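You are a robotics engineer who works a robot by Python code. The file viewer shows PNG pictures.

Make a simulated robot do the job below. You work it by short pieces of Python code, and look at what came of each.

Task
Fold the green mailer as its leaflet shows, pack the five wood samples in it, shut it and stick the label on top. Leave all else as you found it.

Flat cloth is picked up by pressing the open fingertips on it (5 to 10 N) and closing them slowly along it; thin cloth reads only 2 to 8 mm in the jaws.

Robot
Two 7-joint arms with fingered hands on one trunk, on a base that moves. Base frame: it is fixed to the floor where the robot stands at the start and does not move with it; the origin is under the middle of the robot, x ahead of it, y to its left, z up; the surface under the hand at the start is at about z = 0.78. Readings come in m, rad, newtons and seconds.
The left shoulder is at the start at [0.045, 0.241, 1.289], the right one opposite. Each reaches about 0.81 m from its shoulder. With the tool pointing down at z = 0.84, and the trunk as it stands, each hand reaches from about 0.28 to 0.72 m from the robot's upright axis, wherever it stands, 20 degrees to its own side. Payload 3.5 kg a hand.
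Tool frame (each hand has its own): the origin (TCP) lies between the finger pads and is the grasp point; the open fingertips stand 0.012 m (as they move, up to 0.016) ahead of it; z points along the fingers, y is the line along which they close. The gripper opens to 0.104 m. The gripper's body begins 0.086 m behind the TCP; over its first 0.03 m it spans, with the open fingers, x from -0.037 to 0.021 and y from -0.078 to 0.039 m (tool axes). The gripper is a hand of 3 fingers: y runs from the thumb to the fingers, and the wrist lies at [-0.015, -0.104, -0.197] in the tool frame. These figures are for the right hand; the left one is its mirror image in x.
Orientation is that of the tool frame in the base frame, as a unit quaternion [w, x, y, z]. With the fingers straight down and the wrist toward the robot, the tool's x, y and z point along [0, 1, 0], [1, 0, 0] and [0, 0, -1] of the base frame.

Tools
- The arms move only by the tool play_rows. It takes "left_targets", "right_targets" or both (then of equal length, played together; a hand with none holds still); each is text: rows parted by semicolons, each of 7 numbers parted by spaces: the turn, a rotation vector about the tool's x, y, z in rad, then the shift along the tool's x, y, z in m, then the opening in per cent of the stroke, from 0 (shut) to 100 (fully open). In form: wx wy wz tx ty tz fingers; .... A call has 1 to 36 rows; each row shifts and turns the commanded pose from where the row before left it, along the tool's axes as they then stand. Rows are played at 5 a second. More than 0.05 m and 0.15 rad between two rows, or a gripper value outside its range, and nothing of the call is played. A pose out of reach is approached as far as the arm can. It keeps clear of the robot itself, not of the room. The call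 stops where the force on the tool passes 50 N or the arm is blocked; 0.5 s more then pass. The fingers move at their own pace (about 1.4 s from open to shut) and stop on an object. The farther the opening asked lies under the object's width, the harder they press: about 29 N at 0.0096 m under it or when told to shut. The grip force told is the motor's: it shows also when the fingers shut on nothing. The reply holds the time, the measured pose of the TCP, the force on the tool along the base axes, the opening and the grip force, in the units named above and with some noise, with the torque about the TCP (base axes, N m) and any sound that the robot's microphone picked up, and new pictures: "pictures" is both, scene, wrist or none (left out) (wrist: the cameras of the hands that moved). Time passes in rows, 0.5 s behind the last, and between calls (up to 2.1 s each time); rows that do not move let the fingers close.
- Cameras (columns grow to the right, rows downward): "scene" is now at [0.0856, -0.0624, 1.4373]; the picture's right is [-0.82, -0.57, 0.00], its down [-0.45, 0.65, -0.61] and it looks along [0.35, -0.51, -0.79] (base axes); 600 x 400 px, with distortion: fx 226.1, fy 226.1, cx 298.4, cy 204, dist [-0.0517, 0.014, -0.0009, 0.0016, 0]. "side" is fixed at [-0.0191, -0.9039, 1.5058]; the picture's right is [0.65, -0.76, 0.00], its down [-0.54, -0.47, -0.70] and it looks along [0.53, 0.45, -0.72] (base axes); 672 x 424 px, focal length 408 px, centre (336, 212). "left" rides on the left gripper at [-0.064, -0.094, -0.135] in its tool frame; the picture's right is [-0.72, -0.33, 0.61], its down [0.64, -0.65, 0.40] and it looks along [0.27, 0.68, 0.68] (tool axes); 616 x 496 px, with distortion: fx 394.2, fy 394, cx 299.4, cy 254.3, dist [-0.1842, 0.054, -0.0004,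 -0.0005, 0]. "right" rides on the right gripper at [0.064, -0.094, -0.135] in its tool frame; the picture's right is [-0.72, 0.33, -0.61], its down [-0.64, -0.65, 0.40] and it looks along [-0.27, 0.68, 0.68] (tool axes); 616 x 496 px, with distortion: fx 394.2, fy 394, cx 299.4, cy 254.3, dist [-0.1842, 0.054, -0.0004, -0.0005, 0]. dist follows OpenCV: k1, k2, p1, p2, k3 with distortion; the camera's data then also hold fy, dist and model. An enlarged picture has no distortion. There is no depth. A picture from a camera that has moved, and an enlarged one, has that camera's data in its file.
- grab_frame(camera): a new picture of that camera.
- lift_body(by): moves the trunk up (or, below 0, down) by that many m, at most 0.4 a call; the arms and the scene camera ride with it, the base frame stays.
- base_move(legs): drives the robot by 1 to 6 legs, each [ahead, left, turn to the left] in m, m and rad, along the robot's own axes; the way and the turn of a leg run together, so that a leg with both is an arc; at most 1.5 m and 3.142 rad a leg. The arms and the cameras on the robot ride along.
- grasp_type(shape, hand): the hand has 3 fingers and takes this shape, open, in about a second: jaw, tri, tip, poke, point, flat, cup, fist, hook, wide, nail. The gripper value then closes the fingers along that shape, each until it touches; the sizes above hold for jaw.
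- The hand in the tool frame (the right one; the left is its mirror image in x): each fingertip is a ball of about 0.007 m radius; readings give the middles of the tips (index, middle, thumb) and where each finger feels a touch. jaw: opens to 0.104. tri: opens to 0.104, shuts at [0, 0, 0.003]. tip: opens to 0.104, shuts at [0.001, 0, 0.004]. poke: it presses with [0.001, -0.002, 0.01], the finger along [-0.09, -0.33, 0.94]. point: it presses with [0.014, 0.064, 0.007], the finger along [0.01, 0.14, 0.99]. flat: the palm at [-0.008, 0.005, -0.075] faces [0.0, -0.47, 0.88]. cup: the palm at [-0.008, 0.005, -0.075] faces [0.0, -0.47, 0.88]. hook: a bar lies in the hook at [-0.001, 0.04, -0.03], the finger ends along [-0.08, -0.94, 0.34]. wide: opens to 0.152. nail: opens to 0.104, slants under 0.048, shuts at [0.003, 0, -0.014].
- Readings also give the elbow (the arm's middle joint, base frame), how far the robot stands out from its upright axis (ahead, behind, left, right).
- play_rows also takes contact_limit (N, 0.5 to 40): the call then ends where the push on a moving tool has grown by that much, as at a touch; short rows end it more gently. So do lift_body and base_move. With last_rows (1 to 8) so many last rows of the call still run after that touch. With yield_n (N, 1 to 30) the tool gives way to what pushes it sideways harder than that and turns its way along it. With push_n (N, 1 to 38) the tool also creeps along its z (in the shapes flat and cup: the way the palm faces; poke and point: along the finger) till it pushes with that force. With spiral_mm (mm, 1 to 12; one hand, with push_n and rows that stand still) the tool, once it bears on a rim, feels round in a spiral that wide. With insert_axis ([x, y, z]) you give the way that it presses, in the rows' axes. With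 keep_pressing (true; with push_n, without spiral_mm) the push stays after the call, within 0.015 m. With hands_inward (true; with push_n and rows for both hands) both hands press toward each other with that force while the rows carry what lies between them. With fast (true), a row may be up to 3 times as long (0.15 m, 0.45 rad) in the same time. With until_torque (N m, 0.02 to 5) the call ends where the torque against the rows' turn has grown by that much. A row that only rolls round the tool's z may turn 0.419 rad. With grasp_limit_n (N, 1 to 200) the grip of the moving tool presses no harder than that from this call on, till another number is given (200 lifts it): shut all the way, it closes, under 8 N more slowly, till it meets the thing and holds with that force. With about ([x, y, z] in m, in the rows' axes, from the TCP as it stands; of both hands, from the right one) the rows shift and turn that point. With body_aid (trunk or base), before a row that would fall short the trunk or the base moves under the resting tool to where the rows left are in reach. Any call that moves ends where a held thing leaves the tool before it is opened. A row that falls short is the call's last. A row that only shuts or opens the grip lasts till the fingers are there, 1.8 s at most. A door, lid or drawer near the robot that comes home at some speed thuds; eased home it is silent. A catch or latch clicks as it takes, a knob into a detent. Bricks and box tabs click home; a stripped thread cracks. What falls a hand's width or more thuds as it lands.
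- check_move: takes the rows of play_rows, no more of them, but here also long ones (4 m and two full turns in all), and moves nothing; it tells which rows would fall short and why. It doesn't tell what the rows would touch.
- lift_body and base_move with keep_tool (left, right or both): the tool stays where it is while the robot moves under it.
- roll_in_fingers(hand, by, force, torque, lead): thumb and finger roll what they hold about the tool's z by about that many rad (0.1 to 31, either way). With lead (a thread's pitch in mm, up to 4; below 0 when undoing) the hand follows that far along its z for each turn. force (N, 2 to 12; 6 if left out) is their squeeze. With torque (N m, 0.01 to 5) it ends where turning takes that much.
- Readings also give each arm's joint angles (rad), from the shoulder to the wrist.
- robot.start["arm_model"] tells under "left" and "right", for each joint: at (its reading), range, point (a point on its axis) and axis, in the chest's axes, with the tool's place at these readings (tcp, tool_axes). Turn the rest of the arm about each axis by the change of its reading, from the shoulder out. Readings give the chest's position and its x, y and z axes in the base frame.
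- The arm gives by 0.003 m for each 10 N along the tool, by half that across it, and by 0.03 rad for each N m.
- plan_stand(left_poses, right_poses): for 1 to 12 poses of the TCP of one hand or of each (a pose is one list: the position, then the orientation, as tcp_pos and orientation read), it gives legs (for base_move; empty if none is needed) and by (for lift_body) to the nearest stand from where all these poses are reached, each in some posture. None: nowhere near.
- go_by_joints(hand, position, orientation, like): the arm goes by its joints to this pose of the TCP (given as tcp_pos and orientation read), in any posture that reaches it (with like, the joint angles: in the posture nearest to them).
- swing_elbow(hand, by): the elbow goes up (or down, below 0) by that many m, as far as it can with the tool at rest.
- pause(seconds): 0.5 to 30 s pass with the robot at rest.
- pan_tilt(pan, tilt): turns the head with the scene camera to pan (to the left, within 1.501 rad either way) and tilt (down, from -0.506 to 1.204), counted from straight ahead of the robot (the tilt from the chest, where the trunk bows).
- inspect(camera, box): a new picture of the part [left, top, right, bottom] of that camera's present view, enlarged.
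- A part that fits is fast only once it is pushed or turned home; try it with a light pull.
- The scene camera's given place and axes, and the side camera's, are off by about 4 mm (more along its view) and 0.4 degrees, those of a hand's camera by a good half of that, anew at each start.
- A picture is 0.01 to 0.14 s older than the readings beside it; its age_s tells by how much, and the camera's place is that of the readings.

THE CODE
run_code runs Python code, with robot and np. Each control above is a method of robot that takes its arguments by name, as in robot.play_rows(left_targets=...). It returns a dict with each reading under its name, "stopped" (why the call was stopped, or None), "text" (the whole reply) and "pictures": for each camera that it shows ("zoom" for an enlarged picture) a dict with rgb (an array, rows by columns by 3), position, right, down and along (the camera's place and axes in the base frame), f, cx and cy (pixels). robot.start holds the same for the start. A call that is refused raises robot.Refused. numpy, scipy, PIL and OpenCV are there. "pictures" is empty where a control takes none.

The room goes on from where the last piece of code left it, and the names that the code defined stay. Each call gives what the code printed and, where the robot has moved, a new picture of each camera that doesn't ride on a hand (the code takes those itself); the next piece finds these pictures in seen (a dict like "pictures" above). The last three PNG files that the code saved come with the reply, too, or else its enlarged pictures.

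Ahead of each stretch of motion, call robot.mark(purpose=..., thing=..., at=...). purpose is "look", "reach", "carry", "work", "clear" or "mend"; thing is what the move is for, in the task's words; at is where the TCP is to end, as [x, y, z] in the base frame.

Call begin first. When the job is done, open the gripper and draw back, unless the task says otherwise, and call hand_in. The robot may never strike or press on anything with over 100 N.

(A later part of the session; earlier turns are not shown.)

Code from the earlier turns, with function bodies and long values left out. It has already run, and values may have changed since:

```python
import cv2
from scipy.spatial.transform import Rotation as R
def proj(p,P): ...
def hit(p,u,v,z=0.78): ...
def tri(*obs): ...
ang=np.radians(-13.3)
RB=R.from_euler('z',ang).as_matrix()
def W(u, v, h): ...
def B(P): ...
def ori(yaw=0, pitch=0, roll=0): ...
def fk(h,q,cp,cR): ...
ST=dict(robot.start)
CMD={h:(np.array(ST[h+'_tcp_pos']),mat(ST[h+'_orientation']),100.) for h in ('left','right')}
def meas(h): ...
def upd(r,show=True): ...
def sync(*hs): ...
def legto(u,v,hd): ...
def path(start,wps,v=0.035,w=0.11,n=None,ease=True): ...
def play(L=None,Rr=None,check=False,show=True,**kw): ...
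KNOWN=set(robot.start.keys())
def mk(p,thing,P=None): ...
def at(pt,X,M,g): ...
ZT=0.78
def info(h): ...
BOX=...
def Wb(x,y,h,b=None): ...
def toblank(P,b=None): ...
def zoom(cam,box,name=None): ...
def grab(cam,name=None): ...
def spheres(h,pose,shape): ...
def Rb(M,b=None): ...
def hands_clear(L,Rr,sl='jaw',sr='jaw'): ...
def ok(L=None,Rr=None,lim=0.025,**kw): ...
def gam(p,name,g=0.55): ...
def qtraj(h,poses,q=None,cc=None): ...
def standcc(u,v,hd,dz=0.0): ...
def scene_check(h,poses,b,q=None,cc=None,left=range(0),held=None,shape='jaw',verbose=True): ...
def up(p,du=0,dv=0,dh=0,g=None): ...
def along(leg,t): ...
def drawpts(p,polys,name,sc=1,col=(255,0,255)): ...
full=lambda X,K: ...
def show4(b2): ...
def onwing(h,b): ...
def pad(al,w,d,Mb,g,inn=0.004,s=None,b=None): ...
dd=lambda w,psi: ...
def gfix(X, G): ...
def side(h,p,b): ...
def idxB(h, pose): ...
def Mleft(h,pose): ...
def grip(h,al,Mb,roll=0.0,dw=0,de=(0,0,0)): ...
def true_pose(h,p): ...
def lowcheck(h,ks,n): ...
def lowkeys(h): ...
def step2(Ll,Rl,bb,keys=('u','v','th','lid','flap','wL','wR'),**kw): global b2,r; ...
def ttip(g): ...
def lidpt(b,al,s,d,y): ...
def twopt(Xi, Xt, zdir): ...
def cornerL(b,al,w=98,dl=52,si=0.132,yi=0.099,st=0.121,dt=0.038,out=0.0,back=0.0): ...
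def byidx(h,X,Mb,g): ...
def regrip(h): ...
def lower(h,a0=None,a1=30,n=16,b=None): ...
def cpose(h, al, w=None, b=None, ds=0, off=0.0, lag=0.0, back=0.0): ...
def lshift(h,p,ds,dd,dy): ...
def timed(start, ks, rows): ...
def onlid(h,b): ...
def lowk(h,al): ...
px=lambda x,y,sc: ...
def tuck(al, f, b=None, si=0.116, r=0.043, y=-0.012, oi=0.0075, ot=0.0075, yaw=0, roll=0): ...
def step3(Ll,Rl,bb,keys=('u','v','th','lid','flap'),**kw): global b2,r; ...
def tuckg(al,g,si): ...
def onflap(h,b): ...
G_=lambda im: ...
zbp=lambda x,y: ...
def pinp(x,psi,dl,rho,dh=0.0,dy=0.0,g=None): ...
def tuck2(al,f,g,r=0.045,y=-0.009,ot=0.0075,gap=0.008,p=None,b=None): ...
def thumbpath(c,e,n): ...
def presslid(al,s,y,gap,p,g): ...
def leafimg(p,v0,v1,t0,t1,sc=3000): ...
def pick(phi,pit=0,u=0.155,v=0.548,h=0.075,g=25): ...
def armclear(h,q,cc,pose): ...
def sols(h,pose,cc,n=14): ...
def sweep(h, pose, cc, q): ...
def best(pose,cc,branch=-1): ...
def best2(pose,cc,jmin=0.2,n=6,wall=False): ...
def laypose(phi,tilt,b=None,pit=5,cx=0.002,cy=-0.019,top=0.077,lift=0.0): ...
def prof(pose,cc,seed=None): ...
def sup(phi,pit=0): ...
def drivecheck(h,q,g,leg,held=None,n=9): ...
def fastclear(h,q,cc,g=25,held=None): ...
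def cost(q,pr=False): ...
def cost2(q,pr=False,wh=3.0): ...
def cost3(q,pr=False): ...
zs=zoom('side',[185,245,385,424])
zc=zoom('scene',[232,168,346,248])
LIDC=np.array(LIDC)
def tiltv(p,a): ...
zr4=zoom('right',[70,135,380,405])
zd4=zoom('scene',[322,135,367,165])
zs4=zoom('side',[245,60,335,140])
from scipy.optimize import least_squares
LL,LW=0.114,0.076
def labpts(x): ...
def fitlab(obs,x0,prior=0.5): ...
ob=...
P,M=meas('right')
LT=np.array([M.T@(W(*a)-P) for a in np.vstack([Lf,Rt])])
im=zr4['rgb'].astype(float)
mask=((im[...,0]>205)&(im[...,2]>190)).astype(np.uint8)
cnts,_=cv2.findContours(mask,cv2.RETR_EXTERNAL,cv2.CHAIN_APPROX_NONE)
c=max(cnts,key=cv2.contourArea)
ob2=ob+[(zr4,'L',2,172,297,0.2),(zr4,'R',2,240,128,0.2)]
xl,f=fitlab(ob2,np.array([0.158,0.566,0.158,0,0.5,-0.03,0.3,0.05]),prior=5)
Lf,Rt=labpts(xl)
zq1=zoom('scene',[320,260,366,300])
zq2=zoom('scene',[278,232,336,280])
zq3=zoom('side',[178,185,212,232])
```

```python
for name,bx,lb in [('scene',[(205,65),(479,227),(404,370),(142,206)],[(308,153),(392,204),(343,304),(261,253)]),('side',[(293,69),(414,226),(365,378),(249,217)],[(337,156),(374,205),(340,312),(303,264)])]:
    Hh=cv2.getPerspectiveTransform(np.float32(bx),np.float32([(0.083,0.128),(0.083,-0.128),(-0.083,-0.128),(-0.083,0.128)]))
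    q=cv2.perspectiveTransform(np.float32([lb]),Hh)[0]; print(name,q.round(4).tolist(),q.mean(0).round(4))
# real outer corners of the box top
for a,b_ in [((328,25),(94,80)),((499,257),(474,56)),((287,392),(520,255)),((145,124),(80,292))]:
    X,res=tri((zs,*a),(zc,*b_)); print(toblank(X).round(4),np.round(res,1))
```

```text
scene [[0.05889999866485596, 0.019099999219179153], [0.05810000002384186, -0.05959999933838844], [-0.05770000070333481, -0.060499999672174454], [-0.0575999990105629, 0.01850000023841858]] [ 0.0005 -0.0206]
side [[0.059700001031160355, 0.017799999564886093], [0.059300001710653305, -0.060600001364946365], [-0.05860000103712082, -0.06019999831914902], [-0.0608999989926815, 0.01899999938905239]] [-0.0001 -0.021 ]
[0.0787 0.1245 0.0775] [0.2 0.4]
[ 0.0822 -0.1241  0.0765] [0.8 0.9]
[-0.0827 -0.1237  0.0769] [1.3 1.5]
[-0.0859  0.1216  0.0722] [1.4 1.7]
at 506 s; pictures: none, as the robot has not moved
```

```python
def setgrip(xl):
    global LO,LR,LT
    P,M=meas('right'); LO=M.T@(W(*xl[:3])-P); LR=M.T@RB@R.from_rotvec(xl[3:6]).as_matrix()
    Lf,Rt=labpts(xl); LT=np.array([M.T@(W(*a)-P) for a in np.vstack([Lf,Rt])])
setgrip(xl); print(LO.round(4),LR.round(3))
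TX,TY=0.0,-0.020
def lidh(x): return 0.0755+0.025*x
def lay(a1,a2,a3,dx=0,dh=0,g=0,b=None):
    b=b or BOX; a=np.radians([a1,a2,a3]); fx=TX+0.057+dx
    o=Wb(fx-LL/3*np.cos(a).sum(),TY,lidh(fx)+dh+LL/3*np.sin(a).sum(),b)
    Rm=RB@R.from_euler('z',b['th'],degrees=True).as_matrix()@R.from_euler('y',a1,degrees=True).as_matrix()
    M=Rm@LR.T; return (o-M@LO,M,g)
def pin(x,y,gap=0,yaw=-45,pitch=5,g=0,b=None):
    M=Rb(ori(yaw,pitch,0),b); return at(np.array([0.002,0.002,0.0105]),Wb(x,y,lidh(x)+gap,b),M,g)
def lowest(h,p):
    C,rad,nm=spheres(h,p,'jaw'); q=np.array([toblank(W(*c)) for c in C]); d=np.hypot(np.hypot(np.maximum(np.abs(q[:,0])-0.085,0),np.maximum(np.abs(q[:,1])-0.125,0)),np.maximum(q[:,2]-0.077,0))-rad; i=d.argmin(); return round(float(d[i]),4),nm[i]
KS=[lay(25,38,45,0.004,0.025),lay(27,39,45,0.002,0.0),lay(34,33,30),lay(42,28,14),lay(50,24,0)]
for k in KS: print(toblank(k[0]).round(4),lowest('right',k),lowest('right',(k[0],k[1],20)))
for st in [(-0.70,0.07,0),(-0.72,0.08,5),(-0.74,0.06,8),(-0.72,0.10,-5),(-0.70,0.12,-10)]:
    cc=standcc(*st,0); print(st)
    for k in(KS[0],KS[-1]): prof(k,cc,np.array([0.6,0.3,-0.6,1.7,-1.8,1.5,-0.4]))
    Lp=path(pin(0.04,-0.02,0.05),[pin(0.04,-0.02),pin(-0.04,-0.02)],ease=False)
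    qL=np.array(ST['left_joint angles']); p,m,_,_=fk('left',qL,*cc)
    scene_check('left',path((p,m,41),[Lp[0]],ease=False)+Lp,None,qL,cc)
```

```text
[-0.0114 -0.0033  0.0119] [[ 0.968 -0.251  0.025]
 [ 0.01  -0.061 -0.998]
 [ 0.252  0.966 -0.057]]
[-0.0239 -0.0346  0.1628] (0.0494, 'index') (0.0457, 'index')
[-0.0251 -0.0346  0.1392] (0.0263, 'index') (0.0227, 'index')
[-0.0339 -0.0346  0.1314] (0.0204, 'index') (0.0171, 'index')
[-0.0373 -0.0346  0.1222] (0.0139, 'index') (0.011, 'index')
[-0.0368 -0.0346  0.1138] (0.0085, 'index') (0.006, 'index')
(-0.7, 0.07, 0)
   sw 0.450 [(0.0, 0.18, 0.171, 1.98), (-0.2, 0.19, 0.162, 1.81), (-0.4, 0.21, 0.119, 1.61), (-0.6, 0.24, 0.085, 1.42), (-0.9, 0.28, 0.062, 1.26), (-1.2, 0.31, 0.049, 1.12), (-1.5, 0.35, 0.044, 1.0), (-1.7, 0.38, 0.044, 0.89), (-2.0, 0.41, 0.05, 0.81), (-2.2, 0.44, 0.062, 0.75)]
   sw 0.510 [(-0.2, 0.2, 0.141, 1.98), (-0.4, 0.21, 0.141, 1.82), (-0.7, 0.24, 0.123, 1.66), (-1.0, 0.27, 0.102, 1.52), (-1.2, 0.3, 0.09, 1.4), (-1.5, 0.32, 0.086, 1.3), (-1.8, 0.35, 0.088, 1.22), (-2.1, 0.38, 0.096, 1.16)]
  {'leaf': (0.113, 'middletip', 0), 'box': (9,), 'wall': (0.422, 'index', 8), 'rack': (0.315, 'middletip', 1), 'table': (0.073, 'thumbtip', 11), 'jl': (0.35, 2, 8), 'err': (-0.0001, 2), 'step': (-0.24, 8)} q [ 0.92  0.07 -1.06  1.54  0.52 -1.15  0.31] elb [-0.41  0.3   0.21]
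(-0.72, 0.08, 5)
   sw 0.452 [(0.1, 0.18, 0.173, 1.98), (-0.1, 0.19, 0.166, 1.8), (-0.3, 0.22, 0.123, 1.6), (-0.6, 0.25, 0.091, 1.42), (-0.8, 0.29, 0.07, 1.26), (-1.1, 0.32, 0.058, 1.13), (-1.4, 0.35, 0.054, 1.02), (-1.7, 0.38, 0.054, 0.93), (-2.0, 0.4, 0.059, 0.85), (-2.2, 0.43, 0.068, 0.79)]
   sw 0.511 [(-0.1, 0.2, 0.141, 1.98), (-0.4, 0.22, 0.141, 1.83), (-0.6, 0.24, 0.13, 1.67), (-0.9, 0.27, 0.111, 1.54), (-1.2, 0.3, 0.1, 1.42), (-1.5, 0.33, 0.096, 1.33), (-1.8, 0.35, 0.097, 1.25), (-2.0, 0.38, 0.105, 1.2)]
  {'leaf': (0.113, 'middletip', 0), 'box': (9,), 'wall': (0.422, 'index', 10), 'rack': (0.323, 'middletip', 3), 'table': (0.073, 'thumbtip', 13), 'jl': (0.12, 2, 10), 'err': (-0.0002, 12), 'step': (-0.35, 10)} q [ 1.01 -0.09 -1.1   1.29  0.59 -1.06  0.22] elb [-0.43  0.29  0.24]
(-0.74, 0.06, 8)
   sw 0.457 [(0.1, 0.18, 0.174, 1.98), (-0.0, 0.19, 0.168, 1.82), (-0.3, 0.21, 0.124, 1.62), (-0.5, 0.25, 0.09, 1.44), (-0.8, 0.28, 0.067, 1.27), (-1.1, 0.31, 0.055, 1.14), (-1.3, 0.34, 0.049, 1.03), (-1.6, 0.37, 0.049, 0.93), (-1.9, 0.4, 0.053, 0.85), (-2.2, 0.42, 0.061, 0.79)]
   sw 0.516 [(-0.1, 0.2, 0.141, 1.98), (-0.3, 0.22, 0.141, 1.84), (-0.6, 0.24, 0.13, 1.68), (-0.8, 0.27, 0.11, 1.55), (-1.1, 0.29, 0.098, 1.43), (-1.4, 0.32, 0.093, 1.34), (-1.7, 0.35, 0.094, 1.26), (-2.0, 0.37, 0.1, 1.2), (-2.2, 0.39, 0.113, 1.17)]
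  {'leaf': (0.131, 'middletip', 1), 'box': (9,), 'wall': (0.422, 'index', 11), 'rack': (0.338, 'middletip', 4), 'table': (0.073, 'thumbtip', 14), 'jl': (0.03, 2, 11), 'err': (-0.003, 11), 'step': (-0.72, 11)} q [ 1.51 -0.08 -1.82  1.17  1.12 -0.61  0.54] elb [-0.41  0.3   0.35]
(-0.72, 0.1, -5)
   sw 0.494 [(-0.0, 0.2, 0.193, 1.98), (-0.2, 0.21, 0.191, 1.83), (-0.5, 0.23, 0.154, 1.66), (-0.7, 0.26, 0.124, 1.49), (-1.0, 0.29, 0.103, 1.34), (-1.3, 0.32, 0.091, 1.21), (-1.5, 0.35, 0.086, 1.1), (-1.8, 0.38, 0.088, 1.01), (-2.1, 0.41, 0.096, 0.94), (-2.3, 0.44, 0.11, 0.9)]
   sw 0.552 [(-0.3, 0.24, 0.141, 1.98), (-0.5, 0.25, 0.141, 1.87), (-0.8, 0.27, 0.141, 1.75), (-1.1, 0.29, 0.141, 1.64), (-1.3, 0.31, 0.141, 1.54), (-1.6, 0.33, 0.141, 1.46), (-1.9, 0.35, 0.141, 1.41), (-2.2, 0.37, 0.141, 1.37)]
  {'leaf': (0.126, 'middle', 0), 'box': (9,), 'wall': (0.422, 'index', 8), 'rack': (0.324, 'middletip', 1), 'table': (0.073, 'thumbtip', 11), 'jl': (0.35, 2, 8), 'err': (-0.0002, 8), 'step': (-0.26, 8)} q [ 0.94  0.07 -1.03  1.47  0.5  -1.14  0.34] elb [-0.41  0.31  0.22]
(-0.7, 0.12, -10)
   sw 0.498 [(-0.1, 0.21, 0.196, 1.97), (-0.3, 0.22, 0.195, 1.82), (-0.6, 0.24, 0.16, 1.65), (-0.8, 0.27, 0.132, 1.49), (-1.1, 0.3, 0.113, 1.34), (-1.4, 0.33, 0.102, 1.22), (-1.6, 0.36, 0.099, 1.11), (-1.9, 0.39, 0.103, 1.02), (-2.1, 0.42, 0.113, 0.96)]
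   sw 0.556 [(-0.3, 0.25, 0.141, 1.98), (-0.6, 0.26, 0.141, 1.87), (-0.9, 0.27, 0.141, 1.76), (-1.2, 0.29, 0.141, 1.65), (-1.4, 0.31, 0.141, 1.56), (-1.7, 0.34, 0.141, 1.49), (-2.0, 0.36, 0.141, 1.44), (-2.3, 0.37, 0.141, 1.41)]
  {'leaf': (0.121, 'cuff', 1), 'box': (9,), 'wall': (0.422, 'index', 7), 'rack': (0.312, 'middletip', 0), 'table': (0.073, 'thumbtip', 10), 'jl': (0.44, 2, 7), 'err': (-0.0001, 2), 'step': (-0.23, 1)} q [ 0.87  0.11 -0.99  1.59  0.41 -1.22  0.42] elb [-0.38  0.32  0.2 ]
at 506 s; pictures: none, as the robot has not moved
```

```python
S2=(-0.70,0.06,-3); leg2=legto(S2[0],S2[1],np.radians(S2[2])); print(leg2)
p0=CMD['right']; upP=up(p0,-0.002,-0.015,0.045); Rs_=path(p0,[upP],v=0.025)
q,o=scene_check('right',Rs_,BOX,held=[LT]*len(Rs_))
drivecheck('right',q,0,leg2,held=LT,n=15); drivecheck('left',np.array(ST['left_joint angles']),41,leg2,n=15)
print([np.round(along(leg2,t),3).tolist() for t in(0.25,0.5,0.75,1)])
```

```text
[-0.2390953888022803, -0.08766613884889461, -0.8064886680750758]
  {'leaf': (0.064, 'fore', 0), 'box': (0.18, 'K', 'fore', 0), 'wall': (0.142, 'cam', 0), 'rack': (0.014, 'held', 0), 'table': (0.124, 'index', 0), 'jl': (0.84, 4, 0), 'err': (-0.0001, 0), 'step': (-0.06, 1)} q [ 1.28  0.66 -1.04  1.02 -1.37  0.99 -0.24] elb [-0.01  0.13  0.33]
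  right {'leaf': ((0.089, 'fore', 0), 0.0), 'box': ((0.112, 'sR', 'middle', 0), 0.93), 'table': ((0.161, 'index', 0), 0.0), 'wall': ((0.067, 'fore', 0), 1.0), 'rack': ((0.051, 'held', 0), 0.0)} end tcp [-0.006 -0.212  0.197] elb [-0.42 -0.36  0.33]
  left {'leaf': ((0.065, 'middletip', 0), 0.71), 'box': ((0.124, 'pL', 'thumbtip', 0), 1.0), 'table': ((0.131, 'thumbtip', 0), 0.07), 'wall': ((0.576, 'middletip', 0), 0.64), 'rack': ((0.293, 'middletip', 0), 0.64)} end tcp [-0.225  0.215  0.159] elb [-0.57  0.55  0.26]
[[-0.545, 0.166, 31.656], [-0.589, 0.121, 20.104], [-0.641, 0.085, 8.552], [-0.7, 0.06, -3.0]]
at 506 s; pictures: none, as the robot has not moved
```

```python
S2=(-0.71,0.06,-3); leg2=legto(S2[0],S2[1],np.radians(S2[2]))
if ok(Rr=Rs_):
    mk('carry','label',upP[0]); r=play(Rr=Rs_)
    if not r['stopped']:
        qn=np.array(ST['right_joint angles']); drivecheck('right',qn,0,leg2,held=LT,n=9); drivecheck('left',np.array(ST['left_joint angles']),41,leg2,n=9)
        pe=fk('right',qn,*standcc(*S2,0))[0]; mk('carry','label',pe)
        r=robot.base_move(legs=[leg2]); upd(r); print([l for l in r['text'].split('\n') if l.split(':')[0] not in KNOWN])
        sync('left','right'); x,y,th=ST['robot x, y, heading']; print(B([x,y,0]).round(3),np.degrees(th-ang))
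pr=grab('right'); P,M=meas('right'); LB=[tuple(B(P+M@a)) for a in LT]; drawpts(pr,[LB[:4]+LB[:3:-1]],'a.png',sc=1.3)
```

```text
right sim err 0.000 leaf (0.061, 'fore', 0) wall (0.142, 'cam', 0) table (0.208, 'wrist', 0) jlim (0.84, 4, 0) elbow [-0.01  0.13  0.33] q [ 1.28  0.66 -1.04  1.02 -1.37  0.99 -0.24]
4 rows: every row is in reach 
t 507.5 stopped: None
left B [-0.2929  0.673   0.1608] F [ 1.1 -0.4 -1.1] w 0.0426 gf 0.1 elb [-0.77  0.66  0.26]
right B [0.1653 0.5366 0.1975] F [-0.4  0.   0.4] w 0.0001 gf 7.1 elb [-0.01  0.13  0.33]
>> ['right_touch: [[0.0071, -0.0003, 0.004], [-0.0086, -0.0007, 0.0038], [-0.0002, -0.001, 0.0034]]', "right joints allow a turn about the tool's z of: [0.698, -1.396]"]
  right {'leaf': ((0.089, 'fore', 0), 0.0), 'box': ((0.11, 'sR', 'index', 0), 0.88), 'table': ((0.161, 'index', 0), 0.0), 'wall': ((0.065, 'fore', 0), 1.0), 'rack': ((0.051, 'held', 0), 0.0)} end tcp [-0.018 -0.211  0.196] elb [-0.43 -0.37  0.33]
  left {'leaf': ((0.071, 'middletip', 0), 0.62), 'box': ((0.124, 'pL', 'indextip', 0), 1.0), 'table': ((0.131, 'thumbtip', 0), 0.12), 'wall': ((0.583, 'middletip', 0), 0.62), 'rack': ((0.299, 'middletip', 0), 0.62)} end tcp [-0.235  0.215  0.159] elb [-0.58  0.55  0.26]
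t 510.4 stopped: None
left B [-0.2239  0.2152  0.1603] F [-0.4 -0.4 -0.2] w 0.0426 gf 0.1 elb [-0.56  0.55  0.27]
right B [-0.0123 -0.2116  0.1981] F [ 0.2 -0.3  0.6] w 0.0001 gf 7.2 elb [-0.43 -0.36  0.33]
['right_touch: [[0.0068, 0.0, 0.0036], [-0.0076, -0.0012, 0.0042], [0.0, -0.0012, 0.003]]']
[-0.702  0.061 -0.78 ] -4.0033254129508595
at 510 s; pictures: scene, side, a.png
```

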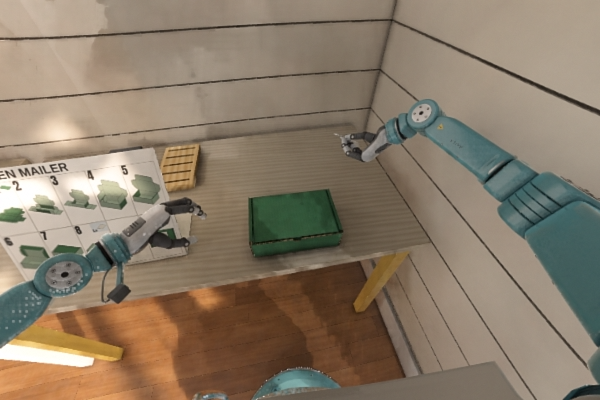

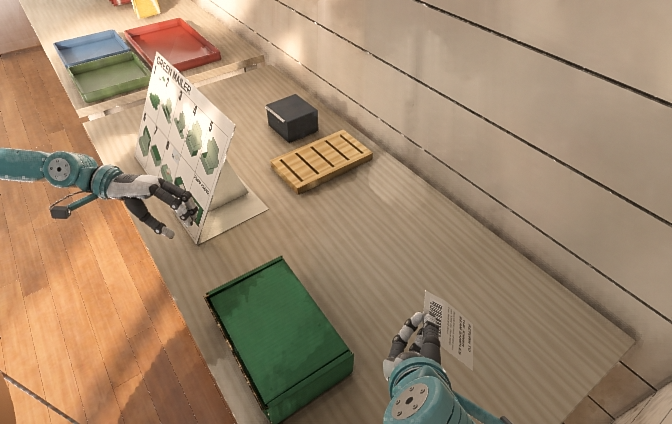

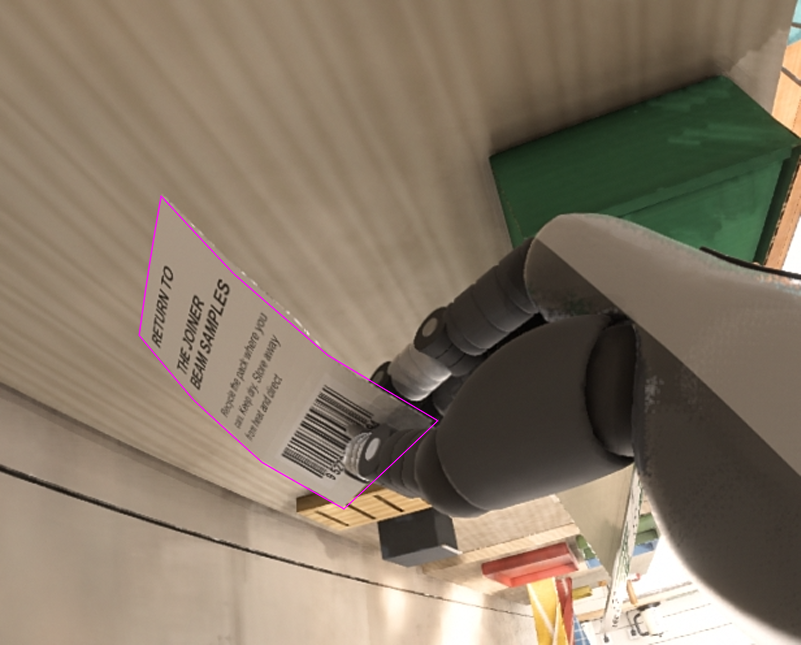

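```python
zs5=zoom('side',[385,278,515,378]); drawpts(zs5,[LB[:4]+LB[:3:-1]],'a.png')
zc5=zoom('scene',[318,122,378,162]); drawpts(zc5,[LB[:4]+LB[:3:-1]],'b.png')
zc6=zoom('scene',[236,180,356,260]); drawpts(zc6,[[tuple(a) for a in LIDC]],'c.png')
```

```text
at 510 s; pictures: a.png, b.png, c.png
```

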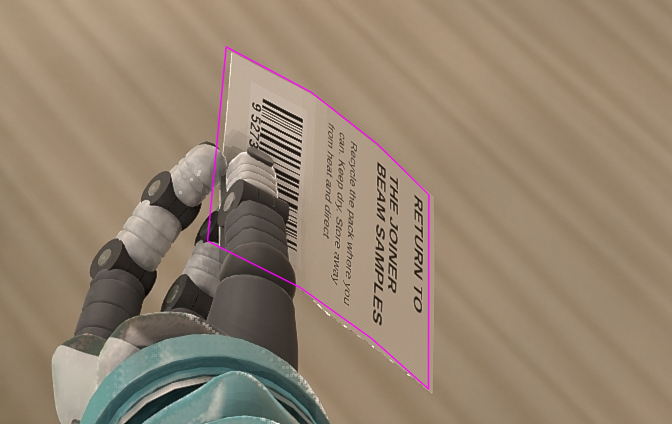

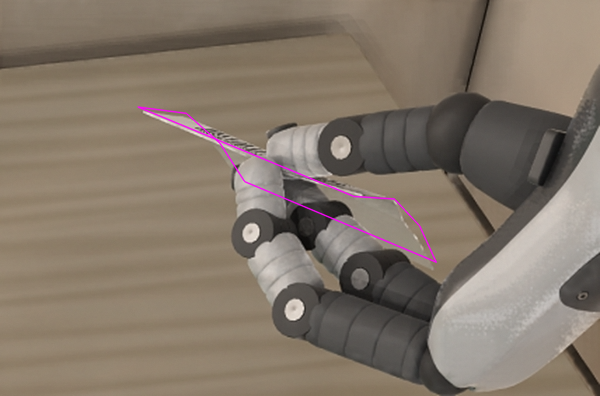

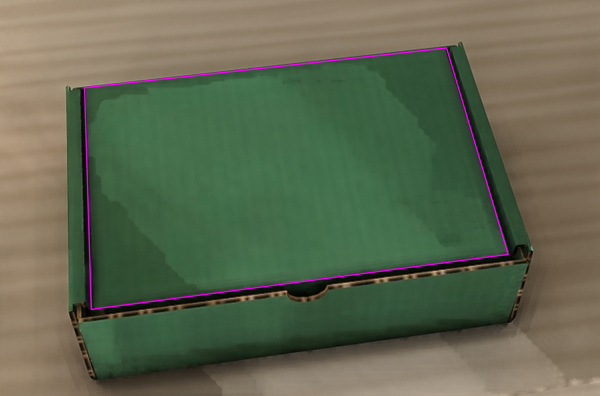

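```python
H0=lay(26,39,46,0.004,0.018)
Rs_=path(CMD['right'],[H0],v=0.035,w=0.09)
Lh=pin(0.04,0.045,0.05)
Ls_=path(CMD['left'],[Lh],n=len(Rs_))
print(len(Rs_)); qR,o=scene_check('right',Rs_,BOX,held=[LT]*len(Rs_)); qL,o=scene_check('left',Ls_,BOX); hands_clear(Ls_,Rs_)
Q,E=qtraj('right',Rs_); print(E.round(3)[::2])
ok(Ls_,Rs_)
KS=[lay(27,39,45,0.002,0.0),lay(34,33,30),lay(42,28,14),lay(50,24,0)]
R2=timed(H0,KS,[3,5,7,10]); qR2,o=scene_check('right',R2,BOX,qR)
L2=path(Lh,[pin(0.04,-0.015,0.02),pin(0.04,-0.02,0)]); qL2,o=scene_check('left',L2,BOX,qL); hands_clear(L2,[R2[-1]])
```

```text
13
  {'leaf': (0.299, 'held', 12), 'box': (0.015, 'lid', 'held', 12), 'wall': (0.053, 'fore', 5), 'rack': (0.453, 'indextip', 12), 'table': (0.121, 'index', 12), 'jl': (0.78, 6, 12), 'err': (0,), 'step': (-0.05, 2)} q [ 1.12  0.69 -1.09  1.47 -1.26  1.22 -0.61] elb [-0.45 -0.37  0.29]
  {'leaf': (0.122, 'middle', 0), 'box': (0.048, 'lid', 'thumbtip', 11), 'wall': (0.487, 'index', 12), 'rack': (0.318, 'middletip', 3), 'table': (0.125, 'thumbtip', 11), 'jl': (0.44, 4, 0), 'err': (-0.0002, 0), 'step': (-0.28, 1)} q [ 1.08  0.25 -0.93  1.46  0.79 -1.15  0.13] elb [-0.37  0.34  0.26]
 hands (0.069, 'index', 'thumbtip', 11)
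[[-0.43  -0.365  0.326]
 [-0.439 -0.372  0.319]
 [-0.447 -0.376  0.312]
 [-0.451 -0.377  0.306]
 [-0.452 -0.375  0.3  ]
 [-0.45  -0.369  0.295]
 [-0.448 -0.366  0.292]]
left sim err 0.000 leaf (0.128, 'tcp', 0) wall (0.488, 'palm', 12) table (0.181, 'wrist', 0) jlim (0.44, 4, 0) elbow [-0.37  0.34  0.26] q [ 1.08  0.25 -0.93  1.46  0.79 -1.15  0.13]
right sim err 0.000 leaf (0.349, 'tcp', 12) wall (0.049, 'upper', 5) table (0.207, 'wrist', 12) jlim (0.78, 6, 12) elbow [-0.45 -0.37  0.29] q [ 1.12  0.69 -1.09  1.47 -1.26  1.22 -0.61]
13 rows: every row is in reach 
  {'leaf': (0.345, 'middletip', 2), 'box': (0.01, 'lid', 'index', 8), 'wall': (0.065, 'fore', 0), 'rack': (0.45, 'indextip', 2), 'table': (0.086, 'index', 8), 'jl': (0.52, 6, 9), 'err': (-0.0001, 1), 'step': (-0.06, 6)} q [ 1.14  0.53 -1.14  1.1  -1.09  1.49 -0.56] elb [-0.42 -0.32  0.28]
  {'leaf': (0.179, 'fore', 0), 'box': (-0.002, 'lid', 'thumbtip', 4), 'wall': (0.422, 'index', 4), 'rack': (0.358, 'middletip', 0), 'table': (0.075, 'thumbtip', 4), 'jl': (0.47, 2, 3), 'err': (-0.0002, 4), 'step': (-0.07, 1)} q [ 1.05  0.06 -1.01  1.23  0.68 -1.01  0.15] elb [-0.37  0.28  0.25]
 hands (0.038, 'thumb', 'thumbtip', 4)
at 510 s; pictures: scene, side
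```

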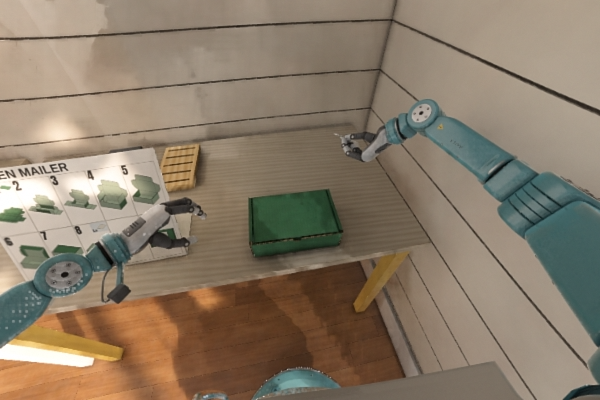

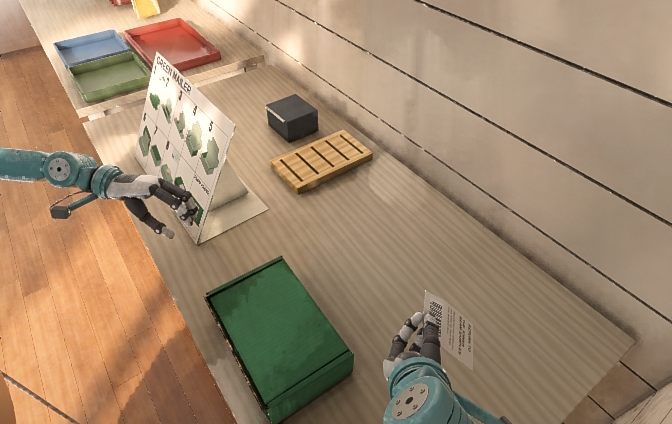

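```python
mk('carry','label',H0[0]); r=play(Ls_,Rs_); print(np.round(ST['right_joint angles'],2),np.round(ST['left_joint angles'],2)); info('left')
def labB():
    P,M=meas('right'); LB=[tuple(B(P+M@a)) for a in LT]; return LB[:4]+LB[:3:-1]
TG=[tuple(B(Wb(TX+sx*0.057,TY+sy*0.038,lidh(sx*0.057)))) for sx,sy in((1,1),(1,-1),(-1,-1),(-1,1))]
LD=[tuple(a) for a in LIDC]
pr=grab('right'); drawpts(pr,[labB(),TG,LD],'a.png',sc=1.4)
pl=grab('left'); drawpts(pl,[labB(),TG,LD],'b.png',sc=1.4)
zc6=zoom('scene',[236,165,356,245]); drawpts(zc6,[labB(),TG,LD],'c.png',sc=1.4)
```

```text
t 513.4 stopped: None
left B [-0.122   0.0235  0.1369] F [ 0.   0.  -0.5] w 0.0 gf 21.5 elb [-0.37  0.33  0.26]
right B [-0.1865 -0.0534  0.1583] F [-0.   0.9  0.7] w 0.0001 gf 7.0 elb [-0.45 -0.37  0.29]
>> ['right_touch: [[0.0069, -0.0003, 0.0041], [-0.0079, -0.0009, 0.0039], [-0.0002, -0.0008, 0.003]]', "left joints allow a turn about the tool's z of: [1.047, -2.094]", "right joints allow a turn about the tool's z of: [1.571, -4.363]"]
[ 1.12  0.68 -1.08  1.46 -1.26  1.23 -0.61] [ 1.07  0.24 -0.92  1.46  0.78 -1.15  0.13]
tips [[-0.1234, 0.0166, 0.1335], [-0.1116, 0.0289, 0.1345], [-0.1248, 0.0265, 0.1339]] tool [[-0.0056, 0.0038, 0.0038], [0.0113, 0.0027, 0.0026], [0.0, -0.0044, 0.0026]] T [ 0.02 -0.03  0.01]
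at 513 s; pictures: scene, side, a.png, b.png, c.png
```

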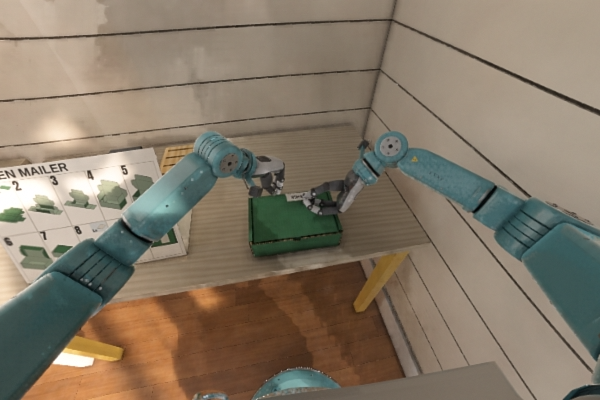

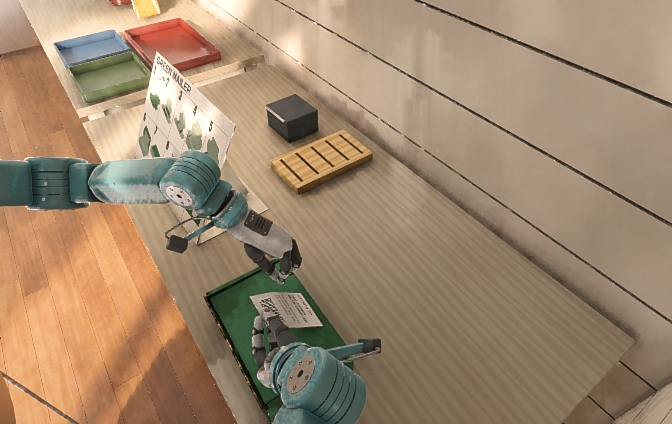

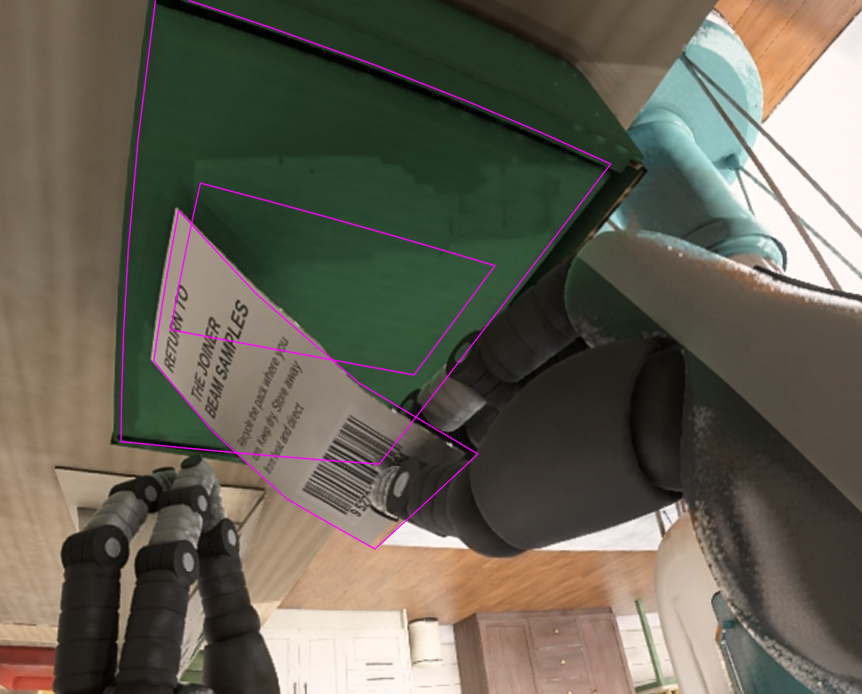

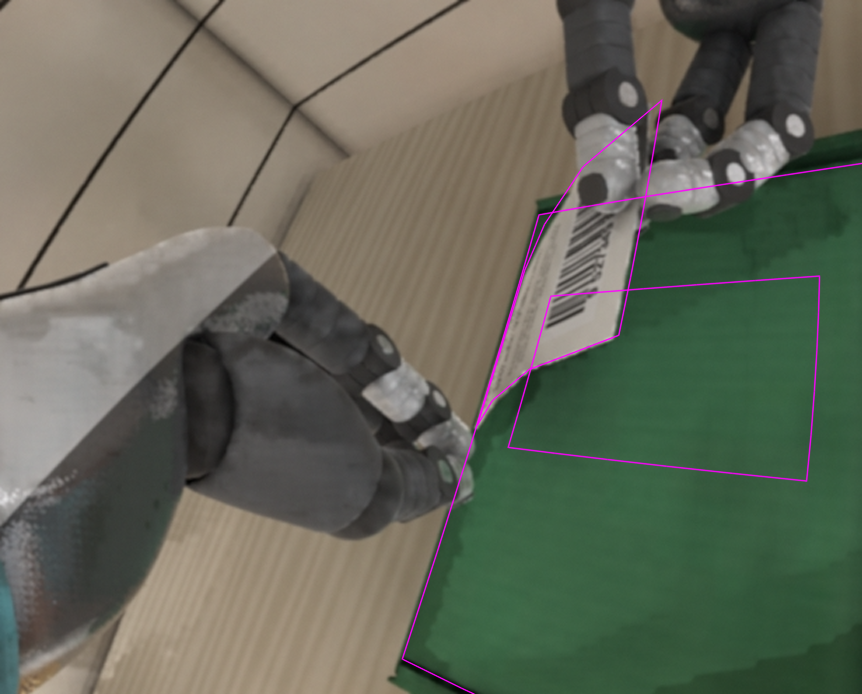

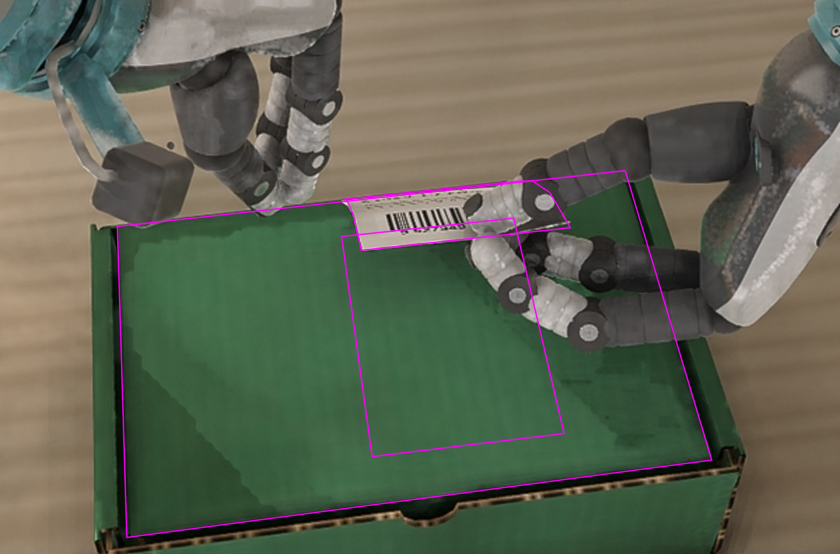

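```python
za=zoom('right',[60,200,220,340]); gam(za,'a.png',0.6)
zb=zoom('left',[250,400,370,496]); gam(zb,'b.png',0.6)
zs7=zoom('side',[235,245,345,345]); gam(zs7,'c.png',0.7)
print(za['rgb'].shape,zb['rgb'].shape)
```

```text
(500, 616, 3) (500, 616, 3)
at 513 s; pictures: a.png, b.png, c.png
```

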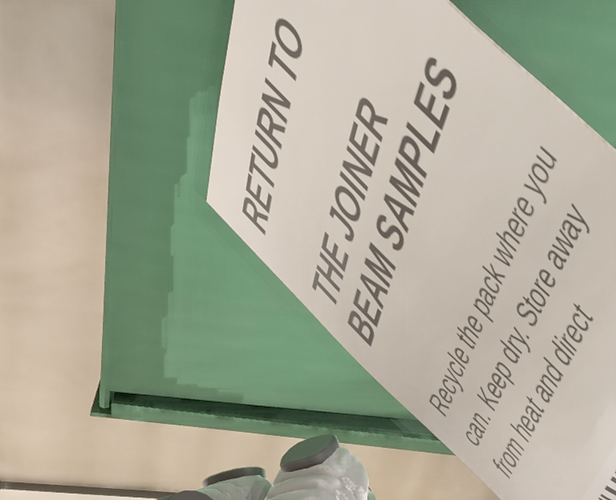

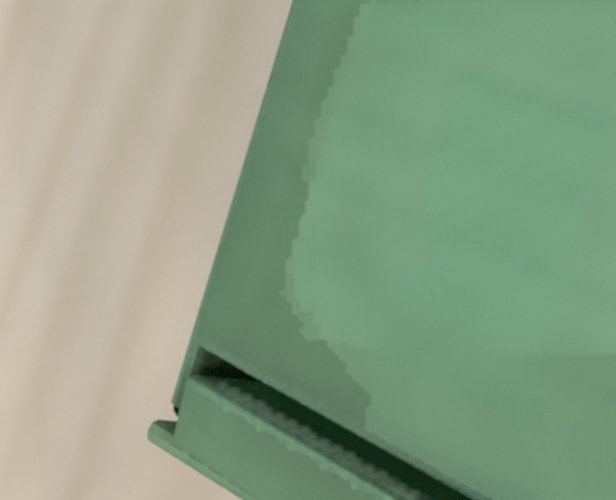

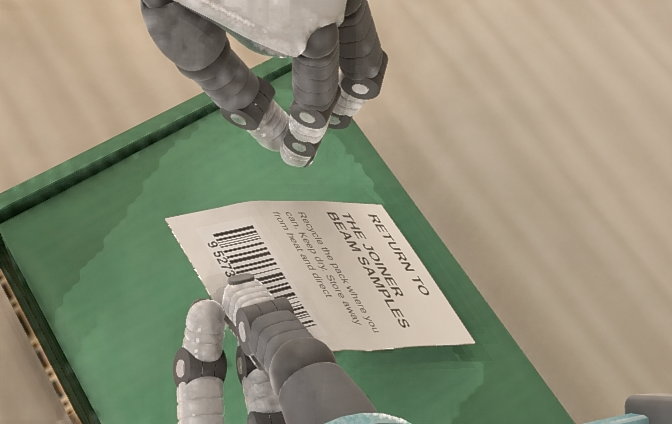

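```python
X,res=tri((za,112,391),(zb,200,346)); print('lid BL',toblank(X).round(4),np.round(res,1))
X,res=tri((za,112,391),(zb,200,346),(zs,325,35),(zc,110,83)); print('lid BL 4',toblank(X).round(4),np.round(res,1))
X,res=tri((za,91,415),(zb,148,436)); print('wall tip',toblank(X).round(4),np.round(res,1))
X,res=tri((za,207,202),(zs7,381,206)); print('label FL',toblank(X).round(4),np.round(res,1))
X,res=tri((pr,176/1.4,207/1.4),(zs7,476,343)); print('label FR',toblank(X).round(4),np.round(res,1))
X,res=tri((pr,375/1.4,548/1.4),(zs7,165,218),(pl,619/1.4,335/1.4)); print('label NL',toblank(X).round(4),np.round(res,1))
print([toblank(W(*a)).round(4) for a in labB()])
# lid edges seen by the right camera, for some heights
for hh in(0.071,0.074,0.077):
    print(hh,'back edge',[toblank(hit(pr,a/1.4,b_/1.4,ZT+hh))[:2].round(4).tolist() for a,b_ in((153,8),(130,150),(116,425))],'right edge',[toblank(hit(pr,a/1.4,b_/1.4,ZT+hh))[:2].round(4).tolist() for a,b_ in((165,6),(380,80),(530,140))])
    print('   left cam back edge',[toblank(hit(zb,a,b_,ZT+hh))[:2].round(4).tolist() for a,b_ in((292,2),(195,335))],'left edge',[toblank(hit(zb,a,b_,ZT+hh))[:2].round(4).tolist() for a,b_ in((200,346),(475,497))])
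```

```text
lid BL [0.0756 0.1135 0.0776] [1.2 2.1]
lid BL 4 [0.0738 0.1139 0.0785] [10.1 10.7  3.6  0.5]
wall tip [0.0793 0.1249 0.0777] [1.1 1.9]
label FL [0.0612 0.0142 0.0971] [1.  0.5]
label FR [ 0.061  -0.0625  0.0979] [0.7 0.9]
label NL [-0.029   0.0152  0.1637] [1.6 3.  2.5]
[array([-0.0297,  0.0159,  0.164 ]), array([0.0044, 0.016 , 0.1472]), array([0.034 , 0.016 , 0.1233]), array([0.0606, 0.016 , 0.0962]), array([ 0.0607, -0.06  ,  0.0962]), array([ 0.034 , -0.06  ,  0.1233]), array([ 0.0045, -0.06  ,  0.1472]), array([-0.0296, -0.0601,  0.164 ])]
0.071 back edge [[0.0805, -0.1062], [0.0812, -0.059], [0.0776, 0.1145]] right edge [[0.0774, -0.1078], [0.014, -0.1087], [-0.0406, -0.1096]]
   left cam back edge [[0.084, 0.0728], [0.0829, 0.1142]] left edge [[0.0816, 0.115], [0.038, 0.1142]]
0.074 back edge [[0.0799, -0.1074], [0.0806, -0.0611], [0.0771, 0.1093]] right edge [[0.077, -0.109], [0.0146, -0.1099], [-0.0389, -0.1108]]
   left cam back edge [[0.0813, 0.0728], [0.0803, 0.1136]] left edge [[0.079, 0.1144], [0.0361, 0.1135]]
0.077 back edge [[0.0794, -0.1086], [0.0801, -0.0631], [0.0766, 0.104]] right edge [[0.0765, -0.1102], [0.0153, -0.111], [-0.0372, -0.1119]]
   left cam back edge [[0.0787, 0.0728], [0.0777, 0.1129]] left edge [[0.0764, 0.1137], [0.0342, 0.1129]]
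at 513 s; pictures: none, as the robot has not moved
```

```python
TY0=-0.019; TY=-0.0162
KS=[lay(27,39,45,0.002,-0.001),lay(34,33,30),lay(42,28,14),lay(50,24,0,0,0.0005)]
R2=timed(CMD['right'],KS,[3,5,7,10]); qR2,o=scene_check('right',R2,BOX); print([lowest('right',p)[0] for p in R2])
if ok(Rr=R2):
    mk('carry','label',R2[-1][0]); r=play(Rr=R2,contact_limit=4); info('right')
TG=[tuple(B(Wb(TX+sx*0.057,TY0+sy*0.038,lidh(sx*0.057)+0.001))) for sx,sy in((1,1),(1,-1),(-1,-1),(-1,1))]
pr=grab('right'); drawpts(pr,[TG],'a.png',sc=1.4)
pl=grab('left'); drawpts(pl,[TG],'b.png',sc=1.4)
zc6=zoom('scene',[266,180,346,240]); drawpts(zc6,[TG],'c.png',sc=1.3)
```

```text
{'leaf': (0.341, 'middletip', 2), 'box': (0.01, 'lid', 'index', 9), 'wall': (0.066, 'fore', 0), 'rack': (0.447, 'indextip', 2), 'table': (0.086, 'index', 8), 'jl': (0.52, 6, 9), 'err': (-0.0001, 1), 'step': (-0.06, 6)} q [ 1.13  0.52 -1.13  1.1  -1.1   1.49 -0.55] elb [-0.42 -0.32  0.28]
[0.0402, 0.0321, 0.0253, 0.0227, 0.0204, 0.017, 0.0139, 0.0113, 0.0093, 0.009]
right sim err 0.000 leaf (0.343, 'tcp', 3) wall (0.062, 'upper', 0) table (0.135, 'cam', 9) jlim (0.52, 6, 9) elbow [-0.42 -0.32  0.28] q [ 1.13  0.52 -1.13  1.1  -1.1   1.49 -0.55]
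10 rows: every row is in reach 
t 516.2 stopped: None
left B [-0.122   0.0237  0.137 ] F [-0.1  1.  -0.7] w 0.0 gf 21.8 elb [-0.37  0.33  0.26]
right B [-0.1999 -0.0465  0.1151] F [ 0.2 -0.4 -0.2] w 0.0001 gf 6.7 elb [-0.42 -0.33  0.28]
>> ['right_touch: [[0.0061, -0.0017, 0.0027], [-0.0071, -0.0008, 0.0042], [-0.0002, -0.0007, 0.0028]]', "right joints allow a turn about the tool's z of: [0.698, -4.189]"]
tips [[-0.1977, -0.0443, 0.1075], [-0.2088, -0.0396, 0.1199], [-0.1939, -0.0443, 0.1191]] tool [[0.0062, 0.0032, 0.0043], [-0.0111, 0.0035, 0.004], [0.0002, -0.0072, 0.0022]] T [0.01 0.01 0.03]
at 519 s; pictures: scene, side, a.png, b.png, c.png
```

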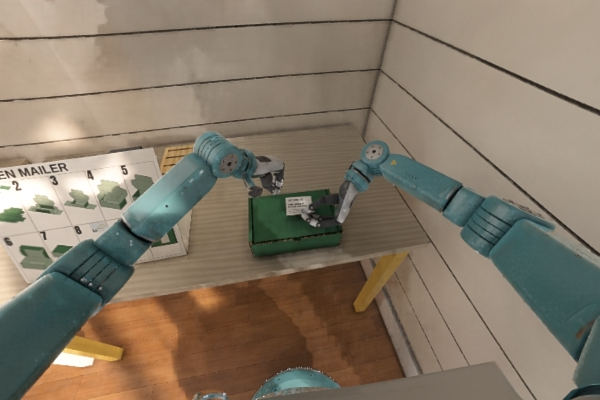

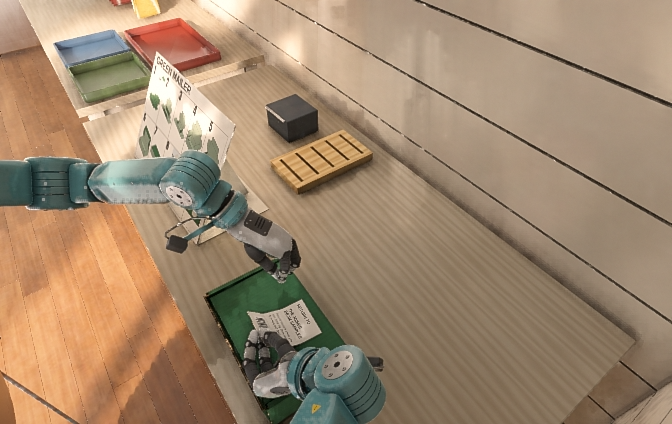

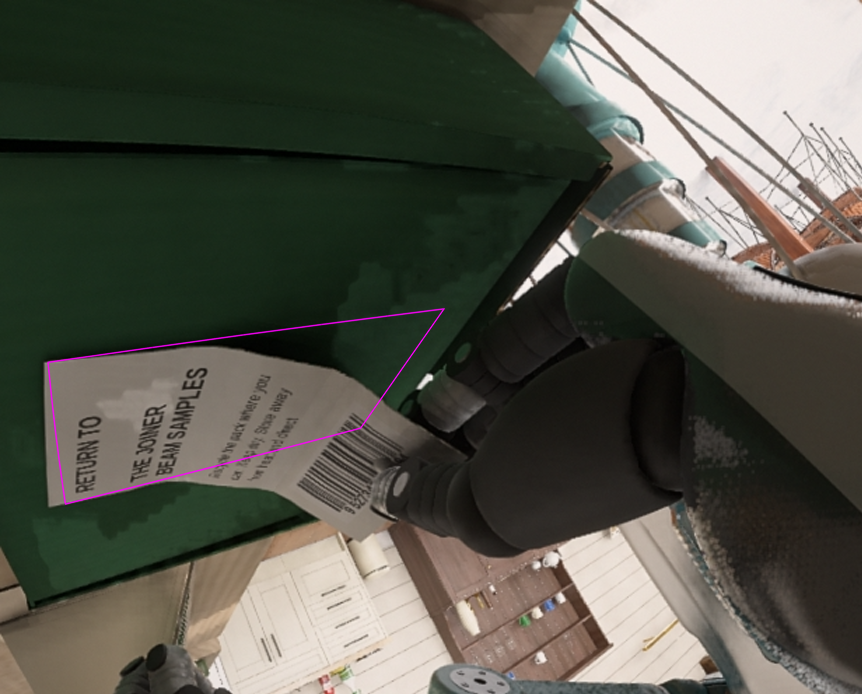

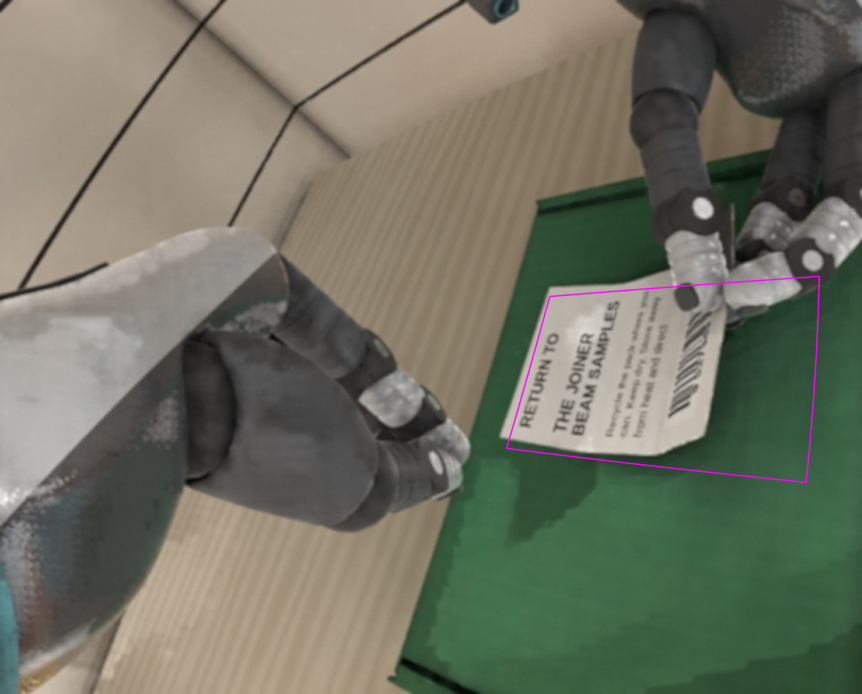

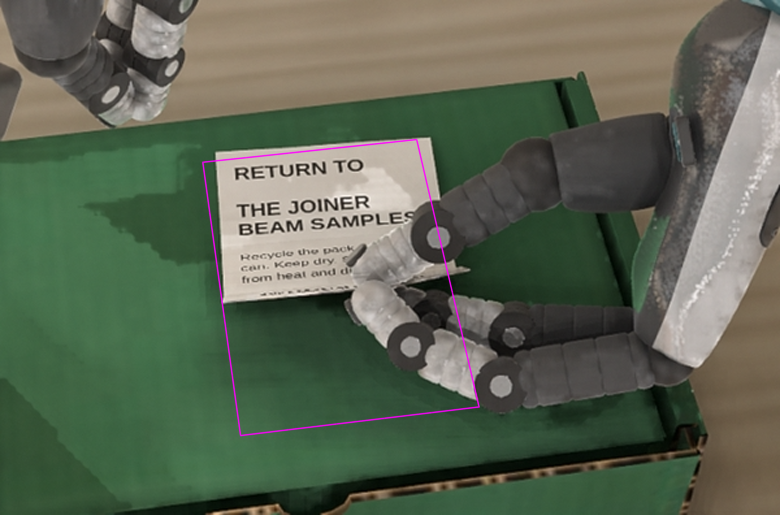

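```python
for nm,o in {'FL':[(pr,49/1.4,506/1.4),(pl,500/1.4,436/1.4),(zc6,215/1.3,152/1.3)],'FR':[(pr,44/1.4,362/1.4),(pl,550/1.4,287/1.4),(zc6,431/1.3,138/1.3)],'NL':[(pr,361/1.4,543/1.4),(pl,705/1.4,436/1.4),(zc6,224/1.3,303/1.3)],'K1L':[(pr,276/1.4,491/1.4),(pl,660/1.4,455/1.4)]}.items():
    X,res=tri(*o); print(nm,toblank(X).round(4),np.round(res,1),'on plane',[toblank(hit(*a,ZT+0.0775))[:2].round(4).tolist() for a in o] if nm[0]=='F' else '')
zs8=zoom('side',[230,275,350,365]); gam(zs8,'a.png',0.8); drawpts(zs8,[TG,LD],'b.png')
print('lid back edge (scene)',[toblank(hit(zc6,a/1.3,b_/1.3,ZT+0.0775))[:2].round(4).tolist() for a,b_ in((5,142),(300,107),(555,80))],'right edge',[toblank(hit(zc6,a/1.3,b_/1.3,ZT+0.0765))[:2].round(4).tolist() for a,b_ in((555,82),(600,235),(665,440))])
```

```text
FL [0.0611 0.0144 0.0789] [2.1 0.1 1.9] on plane [[0.0617, 0.0192], [0.0622, 0.014], [0.0613, 0.014]]
FR [ 0.0568 -0.0612  0.0796] [5.3 0.4 3.3] on plane [[0.0577, -0.0565], [0.0581, -0.0624], [0.0571, -0.0624]]
NL [-0.0374  0.0215  0.1192] [2.6 1.7 4.2] on plane 
K1L [-0.0138  0.02    0.0913] [2.3 2.5] on plane 
lid back edge (scene) [[0.0767, 0.087], [0.0788, -0.0185], [0.0791, -0.1123]] right edge [[0.079, -0.1124], [0.0056, -0.1114], [-0.0787, -0.1118]]
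at 521 s; pictures: a.png, b.png
```

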